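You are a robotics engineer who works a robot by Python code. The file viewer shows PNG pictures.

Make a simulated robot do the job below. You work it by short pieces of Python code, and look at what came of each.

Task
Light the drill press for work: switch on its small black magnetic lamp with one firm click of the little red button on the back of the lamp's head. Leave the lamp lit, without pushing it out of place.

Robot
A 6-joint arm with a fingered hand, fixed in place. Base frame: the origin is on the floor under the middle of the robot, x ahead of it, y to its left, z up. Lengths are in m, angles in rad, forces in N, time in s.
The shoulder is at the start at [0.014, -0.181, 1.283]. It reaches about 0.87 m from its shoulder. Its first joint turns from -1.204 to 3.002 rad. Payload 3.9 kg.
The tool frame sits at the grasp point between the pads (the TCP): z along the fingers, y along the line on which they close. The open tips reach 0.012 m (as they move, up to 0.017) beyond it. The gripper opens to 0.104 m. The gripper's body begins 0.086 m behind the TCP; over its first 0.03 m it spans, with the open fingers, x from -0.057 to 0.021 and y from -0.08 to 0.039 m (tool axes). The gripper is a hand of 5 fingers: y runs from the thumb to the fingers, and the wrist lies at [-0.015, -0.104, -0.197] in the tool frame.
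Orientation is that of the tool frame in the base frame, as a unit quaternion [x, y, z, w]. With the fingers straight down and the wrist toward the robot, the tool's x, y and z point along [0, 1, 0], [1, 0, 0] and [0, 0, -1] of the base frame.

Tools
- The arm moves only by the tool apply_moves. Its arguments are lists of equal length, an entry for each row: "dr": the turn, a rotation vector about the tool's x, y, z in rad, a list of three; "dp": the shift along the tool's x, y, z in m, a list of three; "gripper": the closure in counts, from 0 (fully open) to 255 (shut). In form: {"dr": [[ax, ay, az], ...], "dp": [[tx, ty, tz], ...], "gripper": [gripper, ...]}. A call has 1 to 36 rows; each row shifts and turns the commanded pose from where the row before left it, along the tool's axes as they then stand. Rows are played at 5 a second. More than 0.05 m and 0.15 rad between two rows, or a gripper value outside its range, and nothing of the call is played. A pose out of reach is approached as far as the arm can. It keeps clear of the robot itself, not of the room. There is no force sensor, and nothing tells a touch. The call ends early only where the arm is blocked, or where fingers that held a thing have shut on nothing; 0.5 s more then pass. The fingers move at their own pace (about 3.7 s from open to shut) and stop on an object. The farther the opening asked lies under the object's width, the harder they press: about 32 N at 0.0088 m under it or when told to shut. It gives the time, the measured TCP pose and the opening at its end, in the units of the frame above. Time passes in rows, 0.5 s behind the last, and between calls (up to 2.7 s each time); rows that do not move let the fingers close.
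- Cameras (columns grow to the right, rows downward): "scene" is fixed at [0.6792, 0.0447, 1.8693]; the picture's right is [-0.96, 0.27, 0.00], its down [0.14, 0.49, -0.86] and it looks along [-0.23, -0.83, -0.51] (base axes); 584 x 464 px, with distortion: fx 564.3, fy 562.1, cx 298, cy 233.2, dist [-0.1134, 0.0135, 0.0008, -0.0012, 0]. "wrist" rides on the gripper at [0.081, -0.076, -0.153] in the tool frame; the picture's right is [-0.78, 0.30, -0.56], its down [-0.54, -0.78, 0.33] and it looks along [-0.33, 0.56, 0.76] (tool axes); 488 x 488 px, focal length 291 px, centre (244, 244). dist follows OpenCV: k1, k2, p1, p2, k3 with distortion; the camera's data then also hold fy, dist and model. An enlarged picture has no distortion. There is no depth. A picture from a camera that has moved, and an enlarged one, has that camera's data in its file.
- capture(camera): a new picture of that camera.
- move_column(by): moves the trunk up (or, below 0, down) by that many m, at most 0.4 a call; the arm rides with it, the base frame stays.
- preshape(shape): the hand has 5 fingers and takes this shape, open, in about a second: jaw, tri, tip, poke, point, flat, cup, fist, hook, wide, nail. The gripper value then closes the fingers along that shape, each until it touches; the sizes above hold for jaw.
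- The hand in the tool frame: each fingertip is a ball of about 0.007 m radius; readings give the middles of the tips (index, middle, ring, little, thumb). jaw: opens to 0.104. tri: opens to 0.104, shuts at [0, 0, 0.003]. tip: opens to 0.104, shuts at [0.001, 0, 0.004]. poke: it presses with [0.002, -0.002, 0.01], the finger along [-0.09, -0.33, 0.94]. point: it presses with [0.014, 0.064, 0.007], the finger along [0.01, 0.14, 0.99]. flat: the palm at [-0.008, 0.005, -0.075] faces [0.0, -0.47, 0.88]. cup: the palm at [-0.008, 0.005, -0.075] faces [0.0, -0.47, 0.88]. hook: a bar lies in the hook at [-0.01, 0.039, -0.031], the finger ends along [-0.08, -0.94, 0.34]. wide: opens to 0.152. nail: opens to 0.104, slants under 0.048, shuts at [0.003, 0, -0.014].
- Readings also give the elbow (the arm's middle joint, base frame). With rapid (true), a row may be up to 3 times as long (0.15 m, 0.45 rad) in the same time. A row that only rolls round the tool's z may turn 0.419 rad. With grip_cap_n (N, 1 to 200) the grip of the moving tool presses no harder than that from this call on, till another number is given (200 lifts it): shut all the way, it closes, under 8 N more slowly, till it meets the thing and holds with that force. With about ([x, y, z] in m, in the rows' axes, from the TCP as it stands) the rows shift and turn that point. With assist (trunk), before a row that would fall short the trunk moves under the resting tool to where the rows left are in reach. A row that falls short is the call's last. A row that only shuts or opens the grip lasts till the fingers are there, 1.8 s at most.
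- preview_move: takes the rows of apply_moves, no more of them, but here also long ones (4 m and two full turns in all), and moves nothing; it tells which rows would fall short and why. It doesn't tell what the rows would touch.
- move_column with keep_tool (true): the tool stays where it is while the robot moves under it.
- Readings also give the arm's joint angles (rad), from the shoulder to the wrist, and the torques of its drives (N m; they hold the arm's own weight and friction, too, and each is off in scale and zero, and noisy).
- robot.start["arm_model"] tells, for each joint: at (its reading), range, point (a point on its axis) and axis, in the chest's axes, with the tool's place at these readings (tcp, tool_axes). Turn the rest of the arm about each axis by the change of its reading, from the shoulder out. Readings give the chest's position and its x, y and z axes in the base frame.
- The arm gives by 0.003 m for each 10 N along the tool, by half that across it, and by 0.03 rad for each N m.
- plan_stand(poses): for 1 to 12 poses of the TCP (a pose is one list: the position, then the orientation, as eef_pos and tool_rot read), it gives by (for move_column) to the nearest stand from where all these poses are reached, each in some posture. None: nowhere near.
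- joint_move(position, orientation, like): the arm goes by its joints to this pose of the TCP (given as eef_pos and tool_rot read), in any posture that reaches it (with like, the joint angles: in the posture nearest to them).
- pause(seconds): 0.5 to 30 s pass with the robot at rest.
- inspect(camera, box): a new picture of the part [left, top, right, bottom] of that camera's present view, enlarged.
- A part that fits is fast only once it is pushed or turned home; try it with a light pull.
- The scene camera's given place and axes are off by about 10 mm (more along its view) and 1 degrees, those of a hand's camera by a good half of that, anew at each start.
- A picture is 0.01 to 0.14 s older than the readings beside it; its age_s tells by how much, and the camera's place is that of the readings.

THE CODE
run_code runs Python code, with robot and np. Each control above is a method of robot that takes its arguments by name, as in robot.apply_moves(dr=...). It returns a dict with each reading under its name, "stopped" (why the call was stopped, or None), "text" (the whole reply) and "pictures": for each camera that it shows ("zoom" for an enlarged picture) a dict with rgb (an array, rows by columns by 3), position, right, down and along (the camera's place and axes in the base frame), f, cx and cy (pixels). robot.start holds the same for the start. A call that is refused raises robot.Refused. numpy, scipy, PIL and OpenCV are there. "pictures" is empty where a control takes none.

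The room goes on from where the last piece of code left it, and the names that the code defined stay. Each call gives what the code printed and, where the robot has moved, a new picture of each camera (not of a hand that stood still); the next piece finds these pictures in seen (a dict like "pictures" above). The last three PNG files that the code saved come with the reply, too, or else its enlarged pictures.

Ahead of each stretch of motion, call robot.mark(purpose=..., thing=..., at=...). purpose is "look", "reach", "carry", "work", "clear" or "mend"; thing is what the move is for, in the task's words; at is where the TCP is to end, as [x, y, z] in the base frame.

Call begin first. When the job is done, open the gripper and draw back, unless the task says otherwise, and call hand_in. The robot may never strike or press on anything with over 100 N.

Request:
begin()

```text
The code runs in /workdir/runs/start0.
time_s: 0.0
eef_pos: [0.4572, -0.405, 1.4947]
tool_rot: [0.707, 0.707, 0.001, -0.001]
gripper_width: 0.1036
shape: jaw
fingertips: [[0.0063, 0.0587, 0.0026], [-0.0114, 0.0582, 0.0047], [-0.0286, 0.0591, 0.0001], [-0.043, 0.057, -0.0189], [-0.0005, -0.0591, 0.0027]]
joint angles: [-0.133, 2.56, 0.0, 0.953, -0.408, 1.326, 2.806]
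joint torques: [9.44, 11.0, -0.44, -5.84, 1.12, -0.59, 0.03]
elbow: [0.0843, -0.3617, 1.5527]
trunk travel left (down, up): [-0.385, 0.072]
chest position: [-0.0259, -0.0046, 1.2816]
chest axes: [[0.9999, 0.0003, -0.0153], [-0.0002, 1.0, 0.0035], [0.0153, -0.0035, 0.9999]]
at 0 s; pictures: scene, wrist
```

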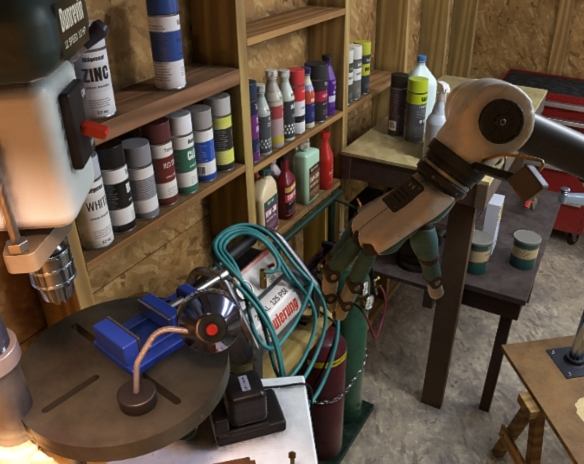

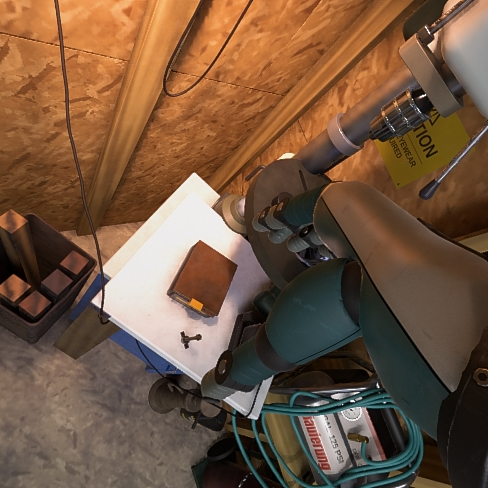

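```python
print(robot.start.keys())
print(robot.start['arm_model'])
for k,v in robot.start['pictures'].items():
    print(k,{a:b for a,b in v.items() if a!='rgb'})
r=robot.inspect(camera='scene',box=[80,250,280,450])
z1=r['pictures']['zoom']; print({a:b for a,b in z1.items() if a!='rgb'}, z1['rgb'].shape)
r=robot.inspect(camera='scene',box=[165,280,255,370])
z2=r['pictures']['zoom']; print({a:b for a,b in z2.items() if a!='rgb'}, z2['rgb'].shape)
r=robot.inspect(camera='wrist',box=[210,140,390,320])
z3=r['pictures']['zoom']; print({a:b for a,b in z3.items() if a!='rgb'}, z3['rgb'].shape)
```

```text
dict_keys(['stopped', 'text', 'time_s', 'eef_pos', 'tool_rot', 'gripper_width', 'shape', 'fingertips', 'joint angles', 'joint torques', 'elbow', 'trunk travel left (down, up)', 'chest position', 'chest axes', 'pictures', 'arm_model'])
{'at': [-0.13282, 2.56127, 0.0, 0.95243, -0.40911, 1.32715, 2.80666], 'range': [[-1.15192, 2.96706], [-0.40143, 2.56563], [0.0, 0.0], [0.03491, 2.51327], [-2.86234, 2.86234], [-2.00713, 2.00713], [-3.00197, 3.00197]], 'point': [[0.0394, -0.1071, 0.0014], [0.0394, -0.1768, 0.0017], [0.0504, -0.231, 0.0842], [0.1055, -0.3573, 0.2727], [0.1756, -0.4013, 0.3315], [0.3712, -0.4082, 0.4207], [0.405, -0.4084, 0.3773]], 'axis': [[-0.0001, -1.0, 0.0035], [-0.9913, 0.0005, 0.132], [0.0, 0.0, 0.0], [0.0724, 0.8382, 0.5406], [0.8717, -0.3166, 0.3741], [0.2592, 0.9457, 0.1962], [0.6139, -0.0045, -0.7894]], 'slides': [False, False, False, False, False, False, False], 'tcp': [0.4787, -0.3943, 0.225], 'tool_axes': [[-0.0002, 1.0, -0.0059], [0.9999, 0.0003, 0.0152], [0.0152, -0.0059, -0.9999]]}
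scene {'position': array([0.6792, 0.0447, 1.8693]), 'right': array([-0.9624,  0.2717,  0.    ]), 'down': array([ 0.1391,  0.4929, -0.8589]), 'along': array([-0.2333, -0.8266, -0.5122]), 'f': 564.3, 'cx': 298.0, 'cy': 233.2, 'fy': 562.1, 'dist': array([-0.1134,  0.0135,  0.0008, -0.0012,  0.    ]), 'model': 'radial', 'age_s': 0.102}
wrist {'position': array([ 0.3806, -0.3226,  1.6496]), 'right': array([ 0.2975, -0.7758,  0.5565]), 'down': array([-0.7771, -0.5354, -0.3309]), 'along': array([ 0.5546, -0.3341, -0.7621]), 'f': 291.1, 'cx': 244.0, 'cy': 244.0, 'age_s': 0.074}
{'position': array([0.6792, 0.0447, 1.8693]), 'right': array([-0.9624,  0.2717,  0.    ]), 'down': array([ 0.1391,  0.4929, -0.8589]), 'along': array([-0.2333, -0.8266, -0.5122]), 'f': 1252.9, 'cx': 561.9, 'cy': -37.6, 'age_s': 0.102} (462, 584, 3)
{'position': array([0.6792, 0.0447, 1.8693]), 'right': array([-0.9624,  0.2717,  0.    ]), 'down': array([ 0.1391,  0.4929, -0.8589]), 'along': array([-0.2333, -0.8266, -0.5122]), 'f': 2837.9, 'cx': 738.6, 'cy': -236.8, 'age_s': 0.102} (462, 584, 3)
{'position': array([ 0.3806, -0.3226,  1.6496]), 'right': array([ 0.2975, -0.7758,  0.5565]), 'down': array([-0.7771, -0.5354, -0.3309]), 'along': array([ 0.5546, -0.3341, -0.7621]), 'f': 789.2, 'cx': 92.2, 'cy': 282.0, 'age_s': 0.074} (488, 488, 3)
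at 0 s; pictures: 002_zoom.png, 003_zoom.png, 004_zoom.png
```

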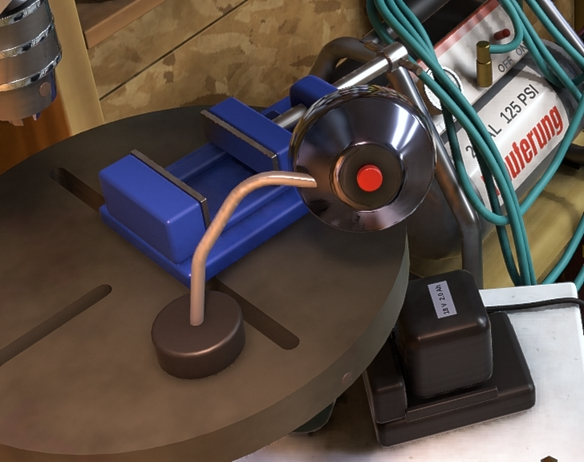

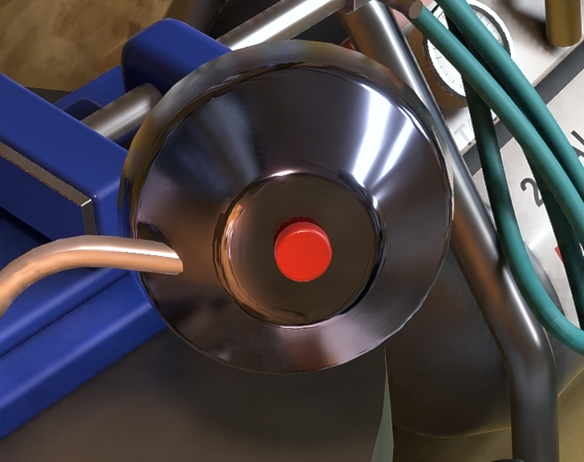

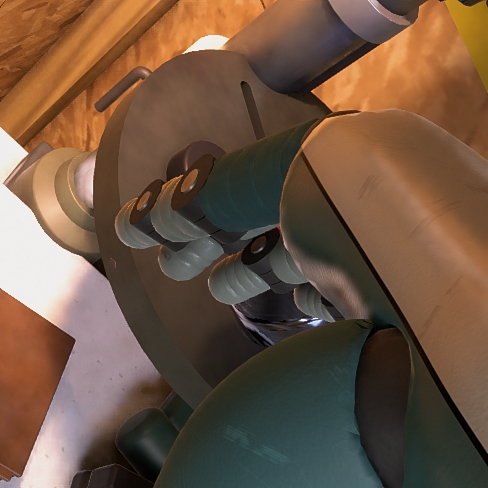

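```python
import cv2
from PIL import Image
from scipy.spatial.transform import Rotation as Rot
def ray(p,u,v):
    if 'dist' in p and p.get('dist') is not None:
        K=np.array([[p['f'],0,p['cx']],[0,p.get('fy',p['f']),p['cy']],[0,0,1]])
        x,y=cv2.undistortPoints(np.array([[[u,v]]],float),K,np.array(p['dist']))[0,0]
    else:
        x=(u-p['cx'])/p['f']; y=(v-p['cy'])/p['f']
    d=np.array(p['along'])+x*np.array(p['right'])+y*np.array(p['down'])
    return np.array(p['position']), d/np.linalg.norm(d)
def proj(p,X):
    X=np.atleast_2d(X)-np.array(p['position'])
    c=np.stack([X@p['right'],X@p['down'],X@p['along']],1)
    if 'dist' in p and p.get('dist') is not None:
        K=np.array([[p['f'],0,p['cx']],[0,p.get('fy',p['f']),p['cy']],[0,0,1]])
        return cv2.projectPoints(c,np.zeros(3),np.zeros(3),K,np.array(p['dist']))[0][:,0]
    return np.stack([p['cx']+p['f']*c[:,0]/c[:,2],p['cy']+p['f']*c[:,1]/c[:,2]],1)
def tri(rs):
    A=np.zeros((3,3));b=np.zeros(3)
    for o,d in rs:
        M=np.eye(3)-np.outer(d,d);A+=M;b+=M@o
    X=np.linalg.solve(A,b)
    return X,[np.linalg.norm(np.cross(X-o,d)) for o,d in rs]
print('base',tri([ray(z1,197,322),ray(z3,205,168)]))
print('hole rim',tri([ray(z1,347,377),ray(z3,113,263)]))
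print('slot end',tri([ray(z1,0,360),ray(z3,245,85)]))
print('head',tri([ray(z1,362,158),ray(z3,285,295)]))
for box in ([0,290,250,464],[0,0,290,330]):
    r=robot.inspect(camera='scene',box=box)
    globals()['zs%d'%box[1]]=r['pictures']['zoom']
r=robot.inspect(camera='wrist',box=[255,180,350,275]); z4=r['pictures']['zoom']
```

```text
base (array([ 0.7426951 , -0.50894159,  1.32315097]), [np.float64(0.002571157020609539), np.float64(0.002571157020609666)])
hole rim (array([ 0.664907  , -0.48687741,  1.28140584]), [np.float64(0.005947190323881324), np.float64(0.005947190323881064)])
slot end (array([ 0.8540943 , -0.52611647,  1.30981821]), [np.float64(0.004460038682455319), np.float64(0.0044600386824553105)])
head (array([ 0.6358464 , -0.54417947,  1.38817248]), [np.float64(0.0009504465946263065), np.float64(0.0009504465946262876)])
at 0 s; pictures: 005_zoom.png, 006_zoom.png, 007_zoom.png
```

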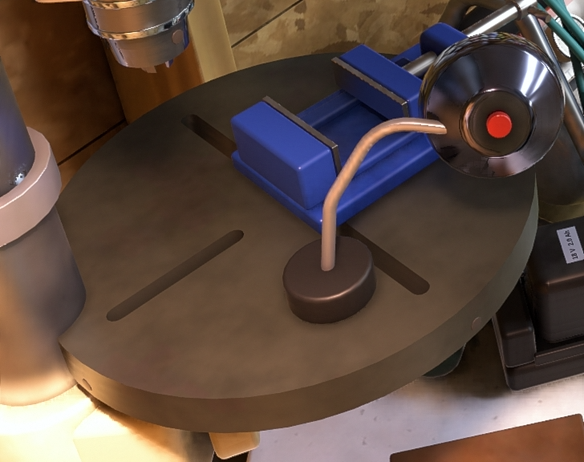

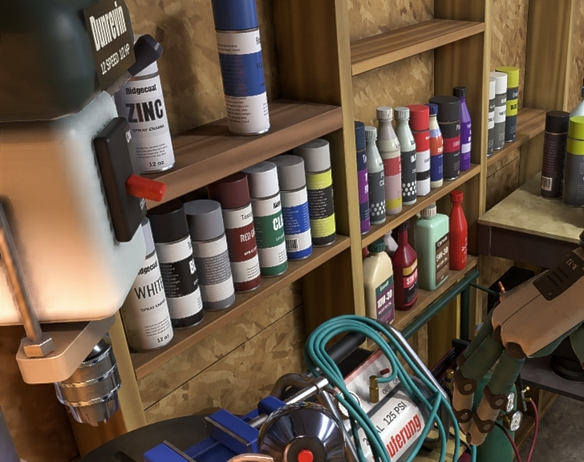

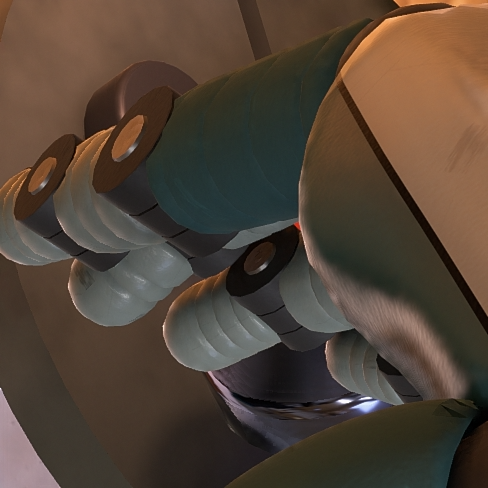

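```python
print('btn',tri([ray(z2,303,251),ray(z4,298,226)]))
r=robot.inspect(camera='wrist',box=[293,205,333,245]); z5=r['pictures']['zoom']
o,d=ray(z2,303,251)
for s in np.arange(0.60,0.76,0.02):
    X=o+s*d; print(round(s,2),X.round(3),proj(z4,X).round(0), 'btn dia',56/2837.9*s*(d@z2['along']), 'head',334/2837.9*(s+0.04)*(d@z2['along']))
print('chuck',tri([ray(robot.start['pictures']['scene'],60,302),ray(robot.start['pictures']['wrist'],372,133)]))
print('nut',tri([ray(robot.start['pictures']['scene'],18,245),ray(robot.start['pictures']['wrist'],424,35)]))
```

```text
btn (array([ 0.63744275, -0.50229682,  1.41505796]), [np.float64(0.0049833444082648636), np.float64(0.004983344408265005)])
0.6 [ 0.643 -0.413  1.484] [[ 221. -168.]] btn dia 0.011537646869571924 head 0.07340141056070519
0.62 [ 0.642 -0.429  1.471] [[229. -82.]] btn dia 0.011922235098557655 head 0.07569520464072724
0.64 [ 0.641 -0.444  1.458] [[236.  -4.]] btn dia 0.012306823327543386 head 0.07798899872074928
0.66 [ 0.64  -0.459  1.445] [[243.  67.]] btn dia 0.012691411556529118 head 0.0802827928007713
0.68 [ 0.638 -0.475  1.432] [[249. 133.]] btn dia 0.013075999785514849 head 0.08257658688079335
0.7 [ 0.637 -0.49   1.419] [[255. 194.]] btn dia 0.01346058801450058 head 0.08487038096081538
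0.72 [ 0.636 -0.505  1.406] [[260. 251.]] btn dia 0.01384517624348631 head 0.08716417504083743
0.74 [ 0.635 -0.52   1.394] [[265. 303.]] btn dia 0.014229764472472041 head 0.08945796912085947
0.76 [ 0.634 -0.536  1.381] [[270. 352.]] btn dia 0.014614352701457773 head 0.0917517632008815
chuck (array([ 0.80691939, -0.524518  ,  1.47554952]), [np.float64(0.004919961442554144), np.float64(0.004919961442554612)])
nut (array([ 0.81833707, -0.46667019,  1.5871365 ]), [np.float64(0.001796426640140037), np.float64(0.0017964266401406122)])
at 0 s; pictures: 008_zoom.png
```

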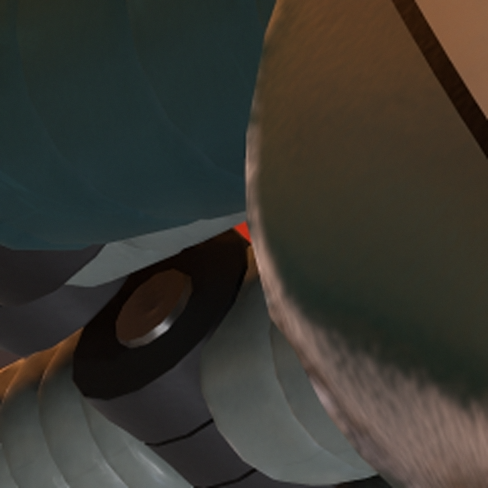

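```python
from scipy.optimize import least_squares
am=robot.start['arm_model']
def fk(q,st=robot.start,full=False):
    R=np.eye(3);t=np.zeros(3);pts=[];axs=[]
    for i in range(7):
        a=np.array(am['axis'][i]);p=np.array(am['point'][i])
        pts.append(R@p+t);axs.append(R@a)
        Ri=Rot.from_rotvec(a*(q[i]-am['at'][i])).as_matrix()
        t=R@(p-Ri@p)+t;R=R@Ri
    C=np.array(st['chest axes']).T;c=np.array(st['chest position'])
    P=C@(R@np.array(am['tcp'])+t)+c;RR=C@R@np.array(am['tool_axes']).T
    if full: return P,RR,[C@p+c for p in pts],[C@a for a in axs]
    return P,RR
q0=np.array(robot.start['joint angles'])
print(fk(q0))
idx=[0,1,3,4,5,6];rg=np.array(am['range'])[idx]
def ik(P,R,qs):
    def f(x):
        q=np.zeros(7);q[idx]=x;p,r=fk(q)
        return np.r_[p-P,0.3*Rot.from_matrix(r@R.T).as_rotvec()]
    s=least_squares(f,np.clip(qs[idx],rg[:,0]+1e-3,rg[:,1]-1e-3),bounds=(rg[:,0],rg[:,1]))
    q=np.zeros(7);q[idx]=s.x;return q,np.linalg.norm(s.fun)
R0=Rot.from_quat(robot.start['tool_rot']).as_matrix();P0=np.array(robot.start['eef_pos'])
B=np.array([0.637,-0.50,1.413]);ax=np.array([-0.015,-0.877,-0.48]);ax/=np.linalg.norm(ax)
fd=np.array([-0.09,-0.33,0.94]);fd/=np.linalg.norm(fd);tip=np.array([0.002,-0.002,0.01])
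def align(a,b):
    v=np.cross(a,b);return Rot.from_rotvec(v/np.linalg.norm(v)*np.arctan2(np.linalg.norm(v),a@b)).as_matrix()
for roll in range(-90,121,15):
    R=Rot.from_rotvec(ax*np.radians(roll)).as_matrix()@align(R0@fd,ax)@R0
    out=[]
    for back in (0.08,0):
        P=B-ax*back-R@tip
        q,e=ik(P,R,q0);out.append((q.round(2),round(e,4)))
    print(roll,out,'cam',(P+R@[0.081,-0.076,-0.153]).round(2),'wrist',(P+R@[-0.015,-0.104,-0.197]).round(2))
```

```text
(array([ 0.45650332, -0.39965772,  1.49755721]), array([[-1.31103619e-03,  1.00003153e+00,  6.84796518e-04],
       [ 1.00002234e+00,  1.36833795e-03, -8.17647944e-04],
       [-8.19187330e-04,  6.84771939e-04, -1.00005553e+00]]))
-90 [(array([-0.72,  2.57,  0.  ,  0.43, -0.31,  1.78,  0.99]), np.float64(0.2156)), (array([-0.87,  2.57,  0.  ,  0.23, -0.36,  1.81,  0.89]), np.float64(0.1818))] cam [ 0.6  -0.45  1.6 ] wrist [ 0.71 -0.44  1.62]
-75 [(array([-0.67,  2.57,  0.  ,  0.49, -0.25,  1.61,  1.14]), np.float64(0.1828)), (array([-0.85,  2.57,  0.  ,  0.25, -0.27,  1.68,  1.06]), np.float64(0.1483))] cam [ 0.57 -0.44  1.58] wrist [ 0.66 -0.44  1.63]
-60 [(array([-0.6 ,  2.57,  0.  ,  0.6 , -0.23,  1.41,  1.3 ]), np.float64(0.151)), (array([-0.82,  2.57,  0.  ,  0.29, -0.21,  1.53,  1.22]), np.float64(0.1142))] cam [ 0.54 -0.43  1.56] wrist [ 0.62 -0.44  1.64]
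-45 [(array([-0.52,  2.57,  0.  ,  0.74, -0.25,  1.18,  1.46]), np.float64(0.1216)), (array([-0.77,  2.57,  0.  ,  0.38, -0.2 ,  1.33,  1.37]), np.float64(0.0814))] cam [ 0.52 -0.41  1.54] wrist [ 0.58 -0.43  1.63]
-30 [(array([-0.44,  2.57,  0.  ,  0.9 , -0.31,  0.93,  1.64]), np.float64(0.0963)), (array([-0.66,  2.57,  0.  ,  0.58, -0.26,  1.07,  1.56]), np.float64(0.0528))] cam [ 0.5  -0.4   1.51] wrist [ 0.54 -0.42  1.61]
-15 [(array([-0.37,  2.57,  0.  ,  1.04, -0.44,  0.69,  1.88]), np.float64(0.0773)), (array([-0.54,  2.57,  0.  ,  0.8 , -0.4 ,  0.78,  1.81]), np.float64(0.0311))] cam [ 0.5  -0.38  1.48] wrist [ 0.51 -0.41  1.58]
0 [(array([-0.31,  2.57,  0.  ,  1.15, -0.67,  0.47,  2.2 ]), np.float64(0.0687)), (array([-0.46,  2.57,  0.  ,  0.98, -0.68,  0.52,  2.2 ]), np.float64(0.0207))] cam [ 0.5  -0.36  1.45] wrist [ 0.49 -0.39  1.55]
15 [(array([-0.28,  2.57,  0.  ,  1.21, -0.99,  0.33,  2.63]), np.float64(0.0768)), (array([-0.4 ,  2.57,  0.  ,  1.1 , -1.14,  0.35,  2.77]), np.float64(0.0303))] cam [ 0.52 -0.34  1.42] wrist [ 0.47 -0.37  1.51]
30 [(array([-0.27,  2.57,  0.  ,  1.21, -1.26,  0.28,  3.  ]), np.float64(0.1046)), (array([-0.42,  2.57,  0.  ,  1.05, -1.26,  0.31,  3.  ]), np.float64(0.0679))] cam [ 0.54 -0.33  1.39] wrist [ 0.47 -0.35  1.47]
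45 [(array([-0.33,  2.57,  0.  ,  1.08, -1.16,  0.24,  3.  ]), np.float64(0.1504)), (array([-0.51,  2.57,  0.  ,  0.88, -1.14,  0.26,  3.  ]), np.float64(0.1226))] cam [ 0.57 -0.32  1.37] wrist [ 0.48 -0.33  1.44]
60 [(array([-0.44,  2.57,  0.  ,  0.92, -1.04,  0.18,  3.  ]), np.float64(0.2034)), (array([-0.69,  2.57,  0.  ,  0.63, -0.97,  0.21,  3.  ]), np.float64(0.177))] cam [ 0.6  -0.31  1.36] wrist [ 0.5  -0.31  1.4 ]
75 [(array([-0.63,  2.57,  0.  ,  0.67, -0.86,  0.08,  3.  ]), np.float64(0.2562)), (array([-1.13,  2.57,  0.  ,  0.03, -0.64,  0.18,  3.  ]), np.float64(0.2155))] cam [ 0.64 -0.31  1.35] wrist [ 0.54 -0.3   1.37]
90 [(array([-0.54,  2.57,  0.  ,  1.73,  0.29, -1.63,  2.09]), np.float64(0.1217)), (array([-1.14,  2.56,  0.  ,  0.03, -0.53,  0.07,  3.  ]), np.float64(0.2636))] cam [ 0.68 -0.32  1.36] wrist [ 0.57 -0.29  1.35]
105 [(array([-0.6 ,  2.57,  0.  ,  1.69,  0.34, -1.8 ,  2.26]), np.float64(0.1509)), (array([-0.73,  2.57,  0.  ,  1.53,  0.42, -1.74,  2.31]), np.float64(0.1094))] cam [ 0.71 -0.32  1.37] wrist [ 0.61 -0.28  1.34]
120 [(array([-0.65,  2.57,  0.  ,  1.65,  0.42, -1.94,  2.43]), np.float64(0.1825)), (array([-0.78,  2.57,  0.  ,  1.49,  0.52, -1.86,  2.48]), np.float64(0.1423))] cam [ 0.74 -0.34  1.39] wrist [ 0.66 -0.28  1.34]
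at 0 s; pictures: none, as the robot has not moved
```

```python
rng=np.random.default_rng(0)
shapes={'poke':(fd,tip),'point':(np.array([0.01,0.14,0.99])/np.linalg.norm([0.01,0.14,0.99]),np.array([0.014,0.064,0.007]))}
for nm,(f_,t_) in shapes.items():
  for dz in (0,-0.1,-0.2):
    for roll in range(-45,46,15):
        R=Rot.from_rotvec(ax*np.radians(roll)).as_matrix()@align(R0@f_,ax)@R0
        out=[]
        for back in (0.06,0):
            P=B-ax*back-R@t_-np.array([0,0,dz])
            q,e=ik(P,R,q0);out.append((q.round(2).tolist(),round(float(e),4)))
        print(nm,dz,roll,out)
for roll in (-30,-15,0,15):
    R=Rot.from_rotvec(ax*np.radians(roll)).as_matrix()@align(R0@fd,ax)@R0
    poses=[list(B-ax*b-R@tip)+list(Rot.from_matrix(R).as_quat()) for b in (0.07,-0.01)]
    print(roll,robot.plan_stand(poses=poses)['text'])
```

```text
poke 0 -45 [([-0.57, 2.57, 0.0, 0.67, -0.24, 1.21, 1.44], 0.1108), ([-0.77, 2.57, 0.0, 0.38, -0.2, 1.33, 1.37], 0.0814)]
poke 0 -30 [([-0.48, 2.57, 0.0, 0.83, -0.31, 0.96, 1.62], 0.0849), ([-0.66, 2.57, 0.0, 0.58, -0.26, 1.07, 1.56], 0.0528)]
poke 0 -15 [([-0.41, 2.57, 0.0, 0.99, -0.44, 0.71, 1.87], 0.0655), ([-0.54, 2.57, 0.0, 0.8, -0.4, 0.78, 1.81], 0.0311)]
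poke 0 0 [([-0.35, 2.57, 0.0, 1.11, -0.68, 0.48, 2.21], 0.0565), ([-0.46, 2.57, 0.0, 0.98, -0.68, 0.52, 2.2], 0.0207)]
poke 0 15 [([-0.31, 2.57, 0.0, 1.18, -1.03, 0.34, 2.67], 0.065), ([-0.4, 2.57, 0.0, 1.1, -1.14, 0.35, 2.77], 0.0303)]
poke 0 30 [([-0.3, 2.57, 0.0, 1.17, -1.26, 0.29, 3.0], 0.0945), ([-0.42, 2.57, 0.0, 1.05, -1.26, 0.31, 3.0], 0.0679)]
poke 0 45 [([-0.38, 2.57, 0.0, 1.03, -1.16, 0.25, 3.0], 0.1428), ([-0.51, 2.57, 0.0, 0.88, -1.14, 0.26, 3.0], 0.1226)]
poke -0.1 -45 [([-0.53, 2.57, 0.0, 0.52, -0.19, 1.33, 1.38], 0.1557), ([-0.68, 2.57, 0.0, 0.3, -0.18, 1.41, 1.33], 0.1269)]
poke -0.1 -30 [([-0.44, 2.57, 0.0, 0.67, -0.23, 1.09, 1.54], 0.1277), ([-0.62, 2.57, 0.0, 0.42, -0.19, 1.2, 1.48], 0.0959)]
poke -0.1 -15 [([-0.36, 2.57, 0.0, 0.84, -0.32, 0.83, 1.73], 0.1048), ([-0.51, 2.57, 0.0, 0.62, -0.28, 0.93, 1.68], 0.0705)]
poke -0.1 0 [([-0.3, 2.57, 0.0, 0.97, -0.47, 0.59, 1.98], 0.0896), ([-0.42, 2.57, 0.0, 0.81, -0.45, 0.65, 1.95], 0.0534)]
poke -0.1 15 [([-0.26, 2.57, 0.0, 1.05, -0.71, 0.4, 2.32], 0.0865), ([-0.36, 2.57, 0.0, 0.94, -0.75, 0.43, 2.34], 0.0494)]
poke -0.1 30 [([-0.25, 2.57, 0.0, 1.08, -1.0, 0.29, 2.7], 0.101), ([-0.33, 2.57, 0.0, 1.0, -1.13, 0.31, 2.83], 0.0658)]
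poke -0.1 45 [([-0.26, 2.57, 0.0, 1.03, -1.2, 0.24, 3.0], 0.1331), ([-0.37, 2.57, 0.0, 0.9, -1.19, 0.27, 3.0], 0.1033)]
poke -0.2 -45 [([-0.48, 2.57, 0.0, 0.41, -0.15, 1.38, 1.33], 0.2084), ([-0.59, 2.57, 0.0, 0.27, -0.17, 1.43, 1.3], 0.1805)]
poke -0.2 -30 [([-0.42, 2.57, 0.0, 0.53, -0.16, 1.17, 1.46], 0.1785), ([-0.56, 2.57, 0.0, 0.33, -0.16, 1.25, 1.43], 0.1479)]
poke -0.2 -15 [([-0.34, 2.57, 0.0, 0.68, -0.21, 0.92, 1.61], 0.1527), ([-0.5, 2.57, 0.0, 0.44, -0.18, 1.03, 1.58], 0.1193)]
poke -0.2 0 [([-0.28, 2.57, 0.0, 0.82, -0.31, 0.67, 1.8], 0.133), ([-0.41, 2.57, 0.0, 0.62, -0.28, 0.77, 1.77], 0.0973)]
poke -0.2 15 [([-0.24, 2.57, 0.0, 0.92, -0.46, 0.45, 2.04], 0.1218), ([-0.35, 2.57, 0.0, 0.77, -0.46, 0.52, 2.04], 0.0846)]
poke -0.2 30 [([-0.23, 2.57, 0.0, 0.95, -0.65, 0.29, 2.32], 0.1235), ([-0.32, 2.57, 0.0, 0.83, -0.71, 0.34, 2.38], 0.0862)]
poke -0.2 45 [([-0.26, 2.57, 0.0, 0.9, -0.8, 0.18, 2.58], 0.1417), ([-0.34, 2.57, 0.0, 0.8, -0.94, 0.24, 2.73], 0.1065)]
point 0 -45 [([-0.3, 2.57, 0.0, 1.0, -0.86, 0.94, 1.86], 0.1476), ([-0.43, 2.57, 0.0, 0.85, -0.85, 0.97, 1.82], 0.1104)]
point 0 -30 [([-0.24, 2.57, 0.0, 1.11, -1.0, 0.85, 2.19], 0.1363), ([-0.36, 2.57, 0.0, 0.98, -1.0, 0.87, 2.17], 0.0983)]
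point 0 -15 [([-0.19, 2.57, 0.0, 1.22, -1.18, 0.78, 2.57], 0.1329), ([-0.3, 2.57, 0.0, 1.11, -1.21, 0.79, 2.58], 0.0947)]
point 0 0 [([-0.15, 2.57, 0.0, 1.32, -1.4, 0.75, 2.98], 0.138), ([-0.25, 2.57, 0.0, 1.23, -1.43, 0.76, 3.0], 0.0999)]
point 0 15 [([-0.2, 2.57, 0.0, 1.2, -1.29, 0.74, 3.0], 0.1602), ([-0.32, 2.57, 0.0, 1.08, -1.3, 0.76, 3.0], 0.1271)]
point 0 30 [([-0.29, 2.57, 0.0, 1.04, -1.15, 0.73, 3.0], 0.2012), ([-0.44, 2.57, 0.0, 0.88, -1.14, 0.75, 3.0], 0.1725)]
point 0 45 [([-0.43, 2.57, 0.0, 0.83, -0.99, 0.71, 3.0], 0.2489), ([-0.65, 2.57, 0.0, 0.56, -0.93, 0.77, 3.0], 0.2207)]
point -0.1 -45 [([-0.26, 2.57, 0.0, 0.86, -0.76, 0.99, 1.68], 0.1876), ([-0.39, 2.57, 0.0, 0.69, -0.74, 1.04, 1.63], 0.1499)]
point -0.1 -30 [([-0.19, 2.57, 0.0, 0.96, -0.87, 0.89, 1.98], 0.173), ([-0.31, 2.57, 0.0, 0.82, -0.86, 0.92, 1.95], 0.1343)]
point -0.1 -15 [([-0.14, 2.57, 0.0, 1.07, -1.02, 0.8, 2.32], 0.1652), ([-0.25, 2.57, 0.0, 0.95, -1.03, 0.83, 2.31], 0.1259)]
point -0.1 0 [([-0.09, 2.57, 0.0, 1.17, -1.2, 0.74, 2.7], 0.1656), ([-0.19, 2.57, 0.0, 1.07, -1.24, 0.76, 2.71], 0.1262)]
point -0.1 15 [([-0.08, 2.57, 0.0, 1.21, -1.33, 0.72, 3.0], 0.1746), ([-0.19, 2.57, 0.0, 1.1, -1.35, 0.74, 3.0], 0.1361)]
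point -0.1 30 [([-0.16, 2.57, 0.0, 1.06, -1.2, 0.71, 3.0], 0.2013), ([-0.28, 2.57, 0.0, 0.93, -1.2, 0.74, 3.0], 0.1667)]
point -0.1 45 [([-0.28, 2.57, 0.0, 0.87, -1.05, 0.69, 3.0], 0.241), ([-0.44, 2.57, 0.0, 0.68, -1.03, 0.74, 3.0], 0.209)]
point -0.2 -45 [([-0.24, 2.57, 0.0, 0.71, -0.65, 1.01, 1.5], 0.2347), ([-0.38, 2.57, 0.0, 0.51, -0.63, 1.08, 1.46], 0.1971)]
point -0.2 -30 [([-0.18, 2.57, 0.0, 0.81, -0.73, 0.9, 1.78], 0.2172), ([-0.3, 2.57, 0.0, 0.64, -0.72, 0.96, 1.74], 0.1785)]
point -0.2 -15 [([-0.12, 2.57, 0.0, 0.91, -0.85, 0.8, 2.09], 0.2055), ([-0.23, 2.57, 0.0, 0.77, -0.86, 0.85, 2.07], 0.166)]
point -0.2 0 [([-0.08, 2.57, 0.0, 0.99, -1.01, 0.72, 2.42], 0.2013), ([-0.18, 2.57, 0.0, 0.88, -1.03, 0.76, 2.42], 0.1614)]
point -0.2 15 [([-0.04, 2.57, 0.0, 1.07, -1.19, 0.68, 2.79], 0.2054), ([-0.14, 2.57, 0.0, 0.98, -1.23, 0.71, 2.81], 0.1655)]
point -0.2 30 [([-0.06, 2.57, 0.0, 1.05, -1.24, 0.66, 3.0], 0.2185), ([-0.17, 2.57, 0.0, 0.93, -1.25, 0.69, 3.0], 0.1797)]
point -0.2 45 [([-0.17, 2.57, 0.0, 0.88, -1.09, 0.64, 3.0], 0.2462), ([-0.3, 2.57, 0.0, 0.72, -1.08, 0.68, 3.0], 0.2099)]
-30 by: None
-15 by: None
0 by: 0.0
15 by: 0.0
at 0 s; pictures: scene, wrist
```

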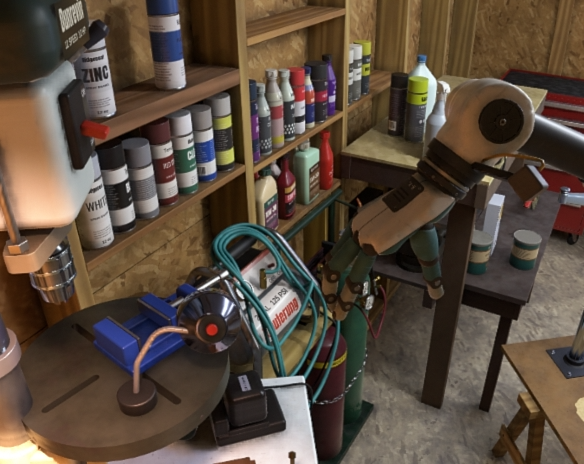

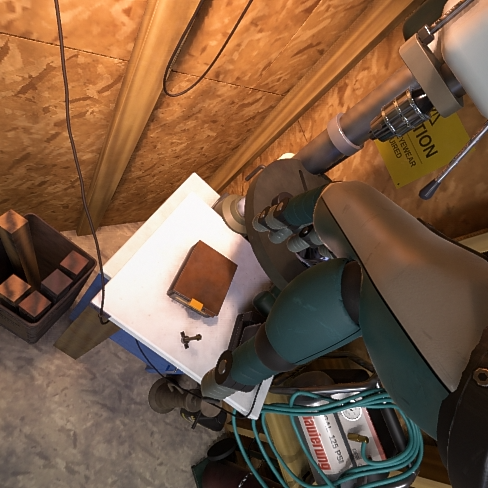

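```python
for roll in (-15,0,15,45,90,135,180,225):
    R=Rot.from_rotvec(ax*np.radians(roll)).as_matrix()@align(R0@fd,ax)@R0
    for back in (0.06,0):
        P=B-ax*back-R@tip;sols=[]
        for k in range(25):
            qs=np.zeros(7);qs[idx]=rng.uniform(rg[:,0],rg[:,1])
            q,e=ik(P,R,qs)
            if e<1e-3 and not any(np.abs(q-s).max()<0.05 for s in sols): sols.append(q)
        print(roll,back,[(s.round(2).tolist(),fk(s,full=True)[2][3].round(2).tolist()) for s in sols])
from scipy.optimize import minimize
for dz in (0,0.06):
  for back in (0.06,0.04,0.02,0):
    def cost(x):
        q=np.zeros(7);q[idx]=x;p,r=fk(q);return 1-(r@fd)@ax
    def con(x):
        q=np.zeros(7);q[idx]=x;p,r=fk(q);return p+np.array([0,0,dz])+r@tip-(B-ax*back)
    bd=[tuple(b) for b in rg];bd[1]=(0,2.54)
    s=minimize(cost,np.array([-0.4,2.5,1.0,-0.7,0.5,2.2]),bounds=bd,constraints={'type':'eq','fun':con},method='SLSQP')
    q=np.zeros(7);q[idx]=s.x;p,r=fk(q)
    print(dz,back,np.degrees(np.arccos(min(1,1-s.fun))).round(1),q.round(2),(r@fd).round(2))
```

```text
-15 0.06 [([1.83, 0.2, 0.0, 0.65, -0.18, -1.6, -1.18], [0.32, -0.25, 1.39])]
-15 0 [([1.79, 0.29, 0.0, 0.65, -0.11, -1.54, -1.24], [0.32, -0.28, 1.38])]
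0 0.06 [([1.62, 0.19, 0.0, 1.02, -0.23, -1.56, -1.04], [0.34, -0.25, 1.32])]
0 0 [([1.56, 0.3, 0.0, 1.03, -0.13, -1.5, -1.07], [0.33, -0.28, 1.3])]
15 0.06 [([1.47, 0.18, 0.0, 1.22, -0.34, -1.43, -0.87], [0.34, -0.24, 1.27])]
15 0 [([1.4, 0.3, 0.0, 1.23, -0.22, -1.37, -0.88], [0.33, -0.28, 1.25])]
45 0.06 [([1.25, 0.13, 0.0, 1.32, -0.76, -1.06, -0.36], [0.33, -0.22, 1.2]), ([1.24, 0.39, 0.0, 1.57, 2.71, 1.24, 2.62], [0.31, -0.31, 1.21])]
45 0 [([1.17, 0.53, 0.0, 1.53, 2.83, 1.16, 2.68], [0.29, -0.35, 1.19]), ([1.18, 0.25, 0.0, 1.33, -0.65, -1.0, -0.33], [0.32, -0.26, 1.18])]
90 0.06 [([1.24, 0.13, 0.0, 0.9, -1.76, -1.06, 0.98], [0.33, -0.22, 1.2]), ([1.19, 0.11, 0.0, 1.37, 1.61, 1.04, -2.64], [0.33, -0.22, 1.18])]
90 0 [([1.14, 0.23, 0.0, 1.36, 1.69, 1.02, -2.57], [0.32, -0.26, 1.17]), ([1.18, 0.23, 0.0, 0.89, -1.72, -1.02, 1.07], [0.32, -0.26, 1.18])]
135 0.06 []
135 0 []
180 0.06 []
180 0 []
225 0.06 []
225 0 []
0 0.06 17.3 [-0.33  2.54  0.    1.21 -0.49  0.26  2.08] [ 0.27 -0.81 -0.53]
0 0.04 14.1 [-0.36  2.54  0.    1.16 -0.55  0.31  2.12] [ 0.22 -0.82 -0.52]
0 0.02 11.0 [-0.39  2.54  0.    1.11 -0.61  0.35  2.17] [ 0.17 -0.84 -0.52]
0 0 7.8 [-0.43  2.54  0.    1.05 -0.65  0.4   2.19] [ 0.12 -0.85 -0.51]
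0.06 0.06 13.4 [-0.39  2.54  0.    1.23 -0.58  0.31  2.14] [ 0.2  -0.82 -0.54]
0.06 0.04 10.3 [-0.42  2.54  0.    1.18 -0.62  0.35  2.16] [ 0.15 -0.83 -0.53]
0.06 0.02 7.2 [-0.46  2.54  0.    1.12 -0.65  0.4   2.18] [ 0.1  -0.85 -0.52]
0.06 0 4.1 [-0.5   2.54  0.    1.07 -0.68  0.44  2.19] [ 0.05 -0.86 -0.5 ]
at 0 s; pictures: none, as the robot has not moved
```

```python
robot.mark(purpose='reach',thing="little red button on the back of the lamp's head",at=[float(v) for v in (B-ax*0.06).round(3)])
r=robot.preshape(shape='poke');print(r['text']);st=r
w1=robot.capture(camera='wrist')['pictures']['wrist']
z6=robot.inspect(camera='wrist',box=[255,180,350,275])['pictures']['zoom']
```

```text
time_s: 1.6
eef_pos: [0.4571, -0.405, 1.4947]
tool_rot: [0.707, 0.707, 0.001, -0.001]
gripper_width: 0.0002
shape: poke
fingertips: [[0.0013, 0.0072, 0.0048], [-0.0094, -0.0028, -0.0452], [-0.025, -0.0062, -0.0497], [-0.0379, -0.0093, -0.0577], [0.0115, 0.0013, -0.0374]]
joint angles: [-0.133, 2.56, 0.0, 0.951, -0.408, 1.328, 2.806]
joint torques: [9.26, 10.58, -0.23, -5.95, 1.13, -0.46, -0.02]
elbow: [0.0843, -0.3617, 1.5527]
trunk travel left (down, up): [-0.385, 0.072]
chest position: [-0.026, -0.0046, 1.2816]
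chest axes: [[0.9999, 0.0001, -0.0152], [0.0, 1.0, 0.0035], [0.0152, -0.0035, 0.9999]]
at 2 s; pictures: scene, wrist, 016_zoom.png
```

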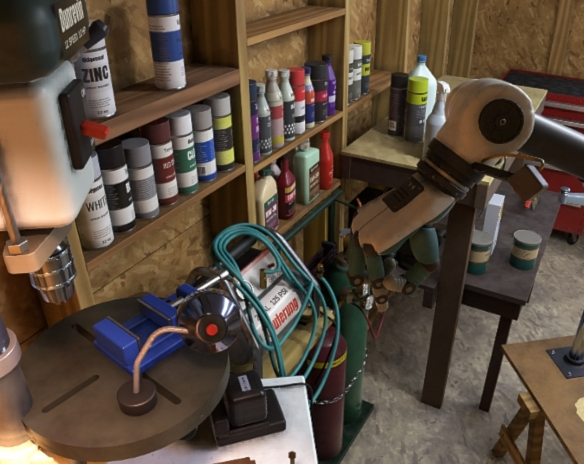

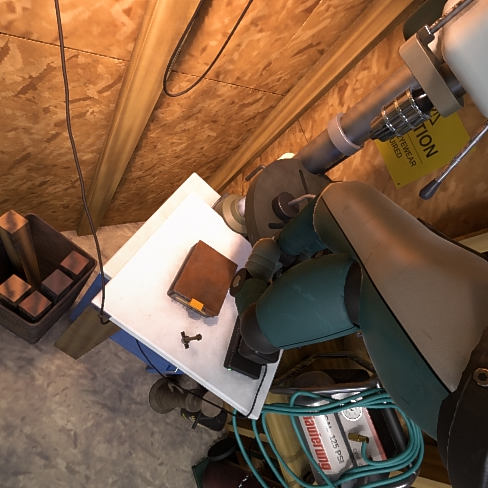

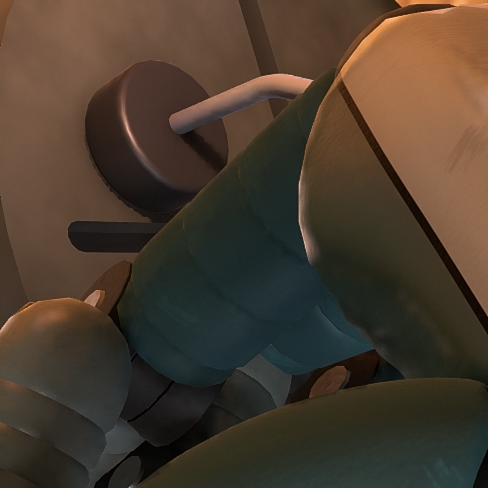

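```python
r=robot.inspect(camera='wrist',box=[200,220,320,340]);z7=r['pictures']['zoom'];print(r['text'])
r=robot.inspect(camera='scene',box=[335,220,455,340]);z8=r['pictures']['zoom'];print(r['text'])
print(r.keys())
print('neck foot',tri([ray(z1,197,322),ray(z6,178,123)]))
print('slot end',tri([ray(z1,292,343),ray(z6,80,236)]))
Rc=Rot.from_quat(st['tool_rot']).as_matrix();Pc=np.array(st['eef_pos'])
T=Pc+np.array(st['fingertips'])@Rc.T
print(proj(z7,T),proj(z8,T))
```

```text
4.07 times; it has an f, cx and cy of its own
3.79 times; it has an f, cx and cy of its own
dict_keys(['stopped', 'text', '3.79 times; it has an f, cx and cy of its own', 'pictures'])
neck foot (array([ 0.74401607, -0.51561441,  1.32093215]), [np.float64(0.005800130270224131), np.float64(0.005800130270224009)])
slot end (array([ 0.69314077, -0.50401225,  1.30060536]), [np.float64(0.005930350524418779), np.float64(0.005930350524419053)])
[[172.70910098 285.95472973]
 [424.46954049 311.74613974]
 [528.29272396 384.4923313 ]
 [642.00934226 443.25880975]
 [276.28408661 220.68122576]] [[215.56927124 311.20614426]
 [246.36071792 140.74283872]
 [236.89245698  97.18031255]
 [231.3270786   49.5667006 ]
 [260.64176064 206.83063054]]
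at 2 s; pictures: 018_zoom.png, 019_zoom.png
```

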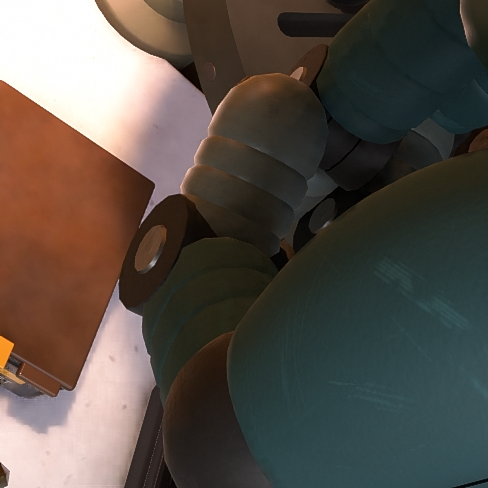

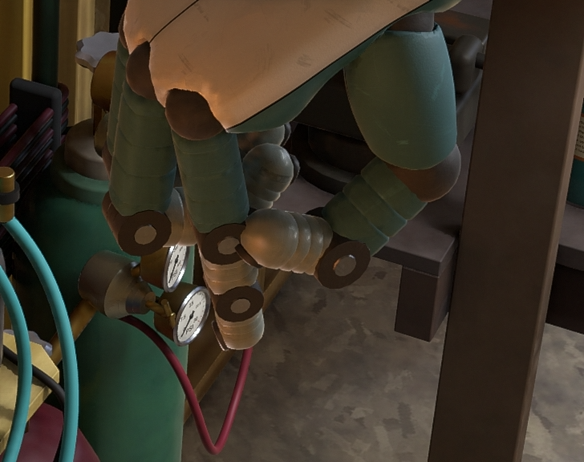

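```python
off=P0-fk(q0)[0]
def leanpose(back,B,ax,q2=2.53):
    def cost(x):
        q=np.zeros(7);q[idx]=x;p,r=fk(q);return 1-(r@fd)@ax
    def con(x):
        q=np.zeros(7);q[idx]=x;p,r=fk(q);return p+off+r@tip-(B-ax*back)
    bd=[tuple(b) for b in rg];bd[1]=(0,q2)
    s=minimize(cost,np.array([-0.4,2.5,1.0,-0.7,0.5,2.2]),bounds=bd,constraints={'type':'eq','fun':con},method='SLSQP')
    q=np.zeros(7);q[idx]=s.x;p,r=fk(q);return q,p+off,Rot.from_matrix(r).as_matrix()
qf,Pf,Rf=leanpose(0.045,B,ax);print(qf.round(2),Pf,Rf.round(2),Rf.T@ax)
w0=robot.start['pictures']['wrist']
camt=R0.T@(w0['position']-P0);camR=R0.T@np.stack([w0['right'],w0['down'],w0['along']],1);print(camt,camR)
def wcam(P,R):
    M=R@camR;return dict(position=P+R@camt,right=M[:,0],down=M[:,1],along=M[:,2],f=w0['f'],cx=244,cy=244)
from scipy.spatial.transform import Slerp
sl=Slerp([0,1],Rot.from_matrix([R0,Rf]));print('turn',np.linalg.norm(Rot.from_matrix(R0.T@Rf).as_rotvec()))
img=w1['rgb'].copy();q=q0
for s in np.linspace(0,1,11):
    P=P0+(Pf-P0)*s;R=sl(s).as_matrix();q,e=ik(P-off,R,q)
    uv=proj(wcam(P,R),B)[0];print(round(s,1),P.round(3),q.round(2),round(e,4),uv.round(),proj(robot.start['pictures']['scene'],P).round())
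    cv2.circle(img,tuple(int(v) for v in uv),3,(255,0,0),-1)
Image.fromarray(img).save('plan.png')
```

```text
[-0.33  2.53  0.    1.2  -0.52  0.27  2.09] [ 0.63409075 -0.45441676  1.44220454] [[-0.15  0.82  0.55]
 [ 0.58  0.52 -0.62]
 [-0.8   0.23 -0.55]] [-0.1236016  -0.58141284  0.80416525]
[ 0.08283786 -0.0766     -0.15466628] [[-0.77422264 -0.53633392 -0.33625453]
 [ 0.2975     -0.7771      0.5546    ]
 [-0.55869239  0.32938411  0.76115183]]
turn 1.0745092161472816
0.0 [ 0.457 -0.405  1.495] [-0.13  2.56  0.    0.95 -0.41  1.33  2.81] 0.0 [307. 224.] [[382. 296.]]
0.1 [ 0.475 -0.41   1.489] [-0.14  2.57  0.    0.98 -0.43  1.23  2.75] 0.0004 [294. 239.] [[365. 300.]]
0.2 [ 0.493 -0.415  1.484] [-0.15  2.57  0.    1.02 -0.45  1.13  2.69] 0.002 [282. 253.] [[348. 304.]]
0.3 [ 0.51  -0.42   1.479] [-0.15  2.57  0.    1.06 -0.48  1.02  2.63] 0.0028 [270. 266.] [[331. 308.]]
0.4 [ 0.528 -0.425  1.474] [-0.17  2.57  0.    1.09 -0.5   0.92  2.57] 0.0028 [257. 279.] [[314. 311.]]
0.5 [ 0.546 -0.43   1.468] [-0.18  2.57  0.    1.12 -0.52  0.82  2.51] 0.0021 [246. 291.] [[298. 315.]]
0.6 [ 0.563 -0.435  1.463] [-0.21  2.57  0.    1.14 -0.54  0.71  2.45] 0.0007 [234. 302.] [[281. 319.]]
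0.7 [ 0.581 -0.44   1.458] [-0.23  2.56  0.    1.16 -0.56  0.6   2.39] 0.0 [224. 313.] [[265. 322.]]
0.8 [ 0.599 -0.445  1.453] [-0.26  2.55  0.    1.18 -0.57  0.49  2.31] 0.0 [214. 325.] [[249. 326.]]
0.9 [ 0.616 -0.449  1.447] [-0.29  2.54  0.    1.19 -0.56  0.38  2.22] 0.0 [206. 336.] [[233. 330.]]
1.0 [ 0.634 -0.454  1.442] [-0.33  2.53  0.    1.2  -0.52  0.27  2.09] 0.0 [201. 348.] [[217. 333.]]
at 2 s; pictures: plan.png
```

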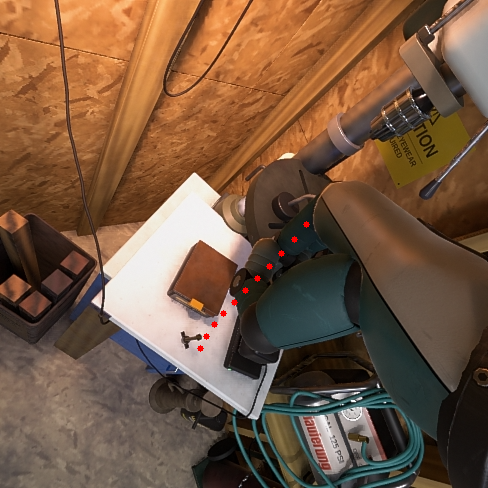

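```python
def rows(poses,Pc,Rc):
    dr=[];dp=[]
    for P,R in poses:
        dp.append((Rc.T@(P-Pc)).tolist());dr.append(Rot.from_matrix(Rc.T@R).as_rotvec().tolist());Pc,Rc=P,R
    return dr,dp
def pose(r): return np.array(r['eef_pos']),Rot.from_quat(r['tool_rot']).as_matrix()
N=10;poses=[]
for k in range(1,N+1):
    u=k/N;u=3*u*u-2*u**3;s=0.75*u
    P=P0+(Pf-P0)*s+np.array([0,-0.008,-0.004])*np.sin(np.pi*s)
    poses.append((P,sl(s).as_matrix()))
dr,dp=rows(poses,P0,R0)
print(np.linalg.norm(dr,axis=1).round(3),np.linalg.norm(dp,axis=1).round(3),proj(wcam(*poses[-1]),B))
pv=robot.preview_move(dr=dr,dp=dp,gripper=[0]*N);print(pv['text'])
```

```text
[0.023 0.061 0.09  0.11  0.119 0.119 0.11  0.09  0.061 0.023] [0.004 0.012 0.017 0.02  0.022 0.021 0.019 0.016 0.011 0.004] [[220.37397649 313.97169178]]
every row is in reach
fingertips at the last pose, as now bent (base frame): [[0.597, -0.445, 1.452], [0.569, -0.43, 1.493], [0.566, -0.441, 1.506], [0.564, -0.448, 1.519], [0.573, -0.418, 1.476]]
at 2 s; pictures: scene, wrist
```

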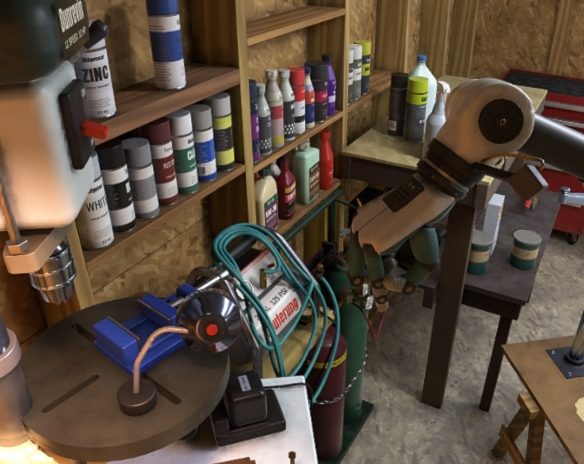

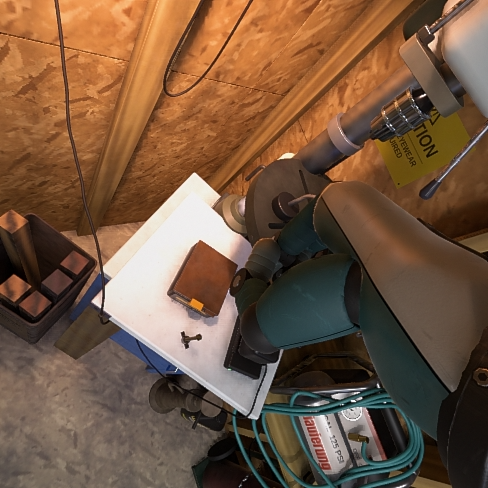

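```python
def tiles(cam,W,H,nx,ny):
    out=[]
    for j in range(ny):
        for i in range(nx):
            b=[int(W*i/nx),int(H*j/ny),int(W*(i+1)/nx),int(H*(j+1)/ny)]
            out.append(robot.inspect(camera=cam,box=b)['pictures']['zoom'])
    return out
Wt0=tiles('wrist',488,488,3,3);St0=tiles('scene',584,464,3,3)
zhead=robot.inspect(camera='scene',box=[165,280,255,370])['pictures']['zoom']
robot.mark(purpose='reach',thing="little red button on the back of the lamp's head",at=[float(v) for v in poses[-1][0].round(3)])
st1=robot.apply_moves(dr=dr,dp=dp,gripper=[0]*N);print(st1['text']);cmd=poses[-1];print(cmd[0],Rot.from_matrix(cmd[1]).as_quat())
w2=robot.capture(camera='wrist')['pictures']['wrist']
Wt1=tiles('wrist',488,488,3,3)
za=robot.inspect(camera='wrist',box=[120,200,320,400])['pictures']['zoom']
zb=robot.inspect(camera='wrist',box=[175,275,265,365])['pictures']['zoom']
zc=robot.inspect(camera='scene',box=[180,260,320,370])['pictures']['zoom']
```

```text
time_s: 4.9
eef_pos: [0.5892, -0.4467, 1.4549]
tool_rot: [0.543, 0.757, -0.103, 0.348]
gripper_width: 0.0002
shape: poke
fingertips: [[0.0027, 0.0008, 0.0027], [-0.0089, -0.0032, -0.0476], [-0.0243, -0.007, -0.0555], [-0.0372, -0.0085, -0.0609], [0.0056, -0.0031, -0.0411]]
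joint angles: [-0.243, 2.548, 0.0, 1.168, -0.569, 0.553, 2.337]
joint torques: [11.91, 10.55, -0.33, -6.61, 0.97, -0.78, 0.05]
elbow: [0.1131, -0.3673, 1.5394]
joints allow a turn about the tool's z of: [0.175, -0.349]
trunk travel left (down, up): [-0.385, 0.072]
chest position: [-0.0255, -0.0045, 1.2816]
chest axes: [[0.9999, 0.0001, -0.0156], [0.0, 1.0, 0.0034], [0.0156, -0.0034, 0.9999]]
[ 0.58986806 -0.44771943  1.45249998] [ 0.54510369  0.75648279 -0.10086859  0.3470177 ]
at 5 s; pictures: scene, wrist, 052_zoom.png, 053_zoom.png, 054_zoom.png
```

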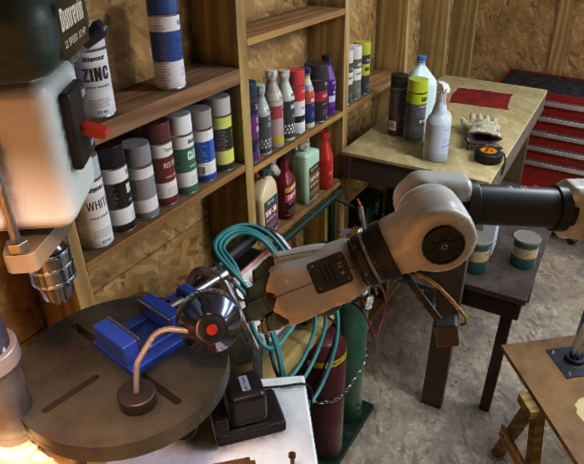

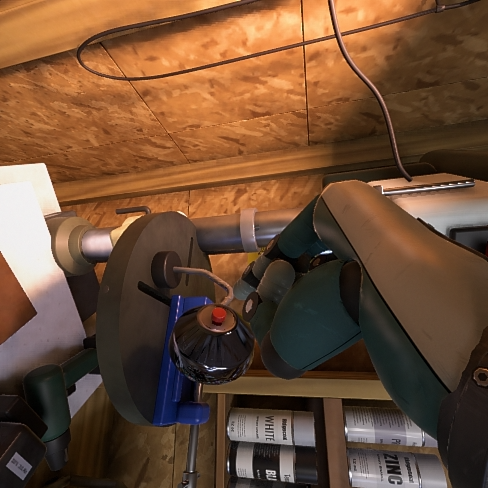

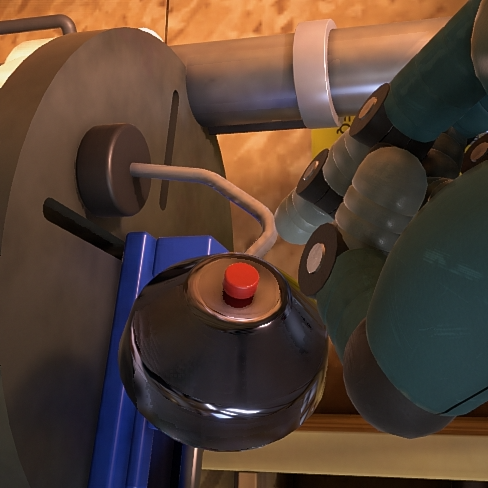

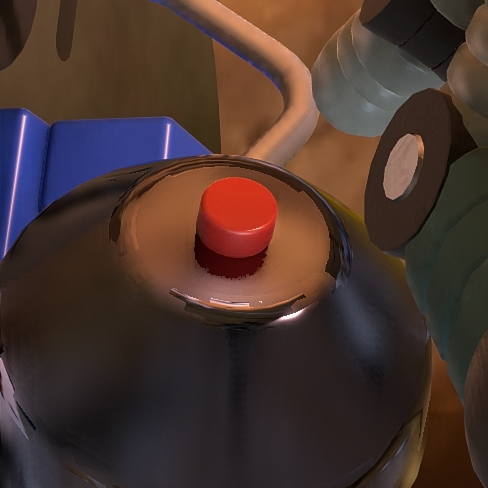

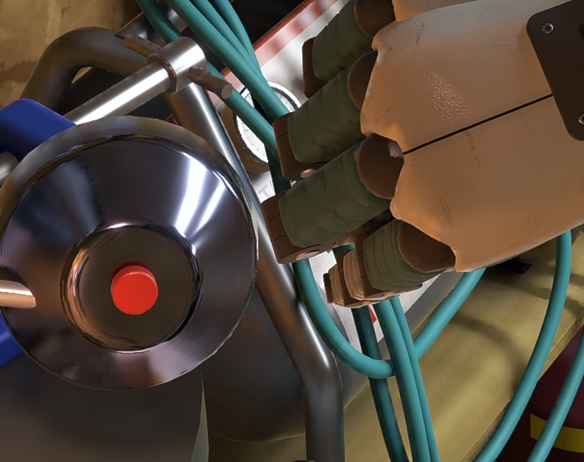

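```python
P1,R1=pose(st1)
for nm,p in (('w0',w0),('w1',w1),('z6',z6),('Wt0',Wt0[0])):
    print(nm,(R0.T@(p['position']-P0)).round(4),(R0.T@np.stack([p['right'],p['down'],p['along']],1)).round(4).ravel())
for nm,p in (('w2',w2),('zb',zb),('seen',seen['wrist'])):
    print(nm,(R1.T@(p['position']-P1)).round(4),(R1.T@np.stack([p['right'],p['down'],p['along']],1)).round(4).ravel())
print('btn',tri([ray(z2,303.5,252.5),ray(zb,239,204)]))
print('neck foot ww',tri([ray(za,133,170),ray(z6,178,123)]))
print('neck foot sw',tri([ray(za,133,170),ray(z1,197,322)]))
T=P1+np.array(st1['fingertips'])@R1.T
print(proj(zb,T),proj(za,T),proj(zc,T))
zd=robot.inspect(camera='wrist',box=[90,200,210,320])['pictures']['zoom']
ze=robot.inspect(camera='wrist',box=[110,330,268,488])['pictures']['zoom']
zf=robot.inspect(camera='scene',box=[90,340,230,450])['pictures']['zoom']
```

```text
w0 [ 0.0828 -0.0766 -0.1547] [-0.7742 -0.5363 -0.3363  0.2975 -0.7771  0.5546 -0.5587  0.3294  0.7612]
w1 [ 0.0826 -0.0767 -0.1547] [-0.7748 -0.5358 -0.3356  0.2974 -0.7772  0.5546 -0.5579  0.3299  0.7616]
z6 [ 0.0826 -0.0767 -0.1547] [-0.7748 -0.5358 -0.3356  0.2974 -0.7772  0.5546 -0.5579  0.3299  0.7616]
Wt0 [ 0.0826 -0.0767 -0.1547] [-0.7748 -0.5358 -0.3356  0.2974 -0.7772  0.5546 -0.5579  0.3299  0.7616]
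w2 [ 0.0816 -0.0751 -0.1538] [-0.7778 -0.5331 -0.3329  0.2955 -0.7778  0.5547 -0.5546  0.333   0.7626]
zb [ 0.0816 -0.0751 -0.1538] [-0.7778 -0.5331 -0.3329  0.2955 -0.7778  0.5547 -0.5546  0.333   0.7626]
seen [ 0.0816 -0.0751 -0.1538] [-0.7778 -0.5331 -0.3329  0.2955 -0.7778  0.5547 -0.5546  0.333   0.7626]
btn (array([ 0.63649591, -0.49567056,  1.41458241]), [np.float64(0.0006300188530772102), np.float64(0.0006300188530773021)])
neck foot ww (array([ 0.76162428, -0.52650765,  1.31171644]), [np.float64(0.0014650900454240229), np.float64(0.0014650900454242397)])
neck foot sw (array([ 0.74212093, -0.51089848,  1.32189913]), [np.float64(0.002956835004516641), np.float64(0.0029568350045167157)])
[[ 348.55315897  127.41575802]
 [ 715.89923105  121.31337506]
 [ 885.34267473  218.2045683 ]
 [1022.43980238  286.82011109]
 [ 560.404546     62.05268289]] [[291.10432614 240.37741078]
 [456.40424062 237.6314351 ]
 [532.65110666 281.23093751]
 [594.34264278 312.10684505]
 [386.43409504 210.96506218]] [[317.52609316 270.64082755]
 [408.80651257 166.14017846]
 [414.79361955  98.4553964 ]
 [412.39222056  44.71204559]
 [415.36071778 225.93629663]]
at 5 s; pictures: 056_zoom.png, 057_zoom.png, 058_zoom.png
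```

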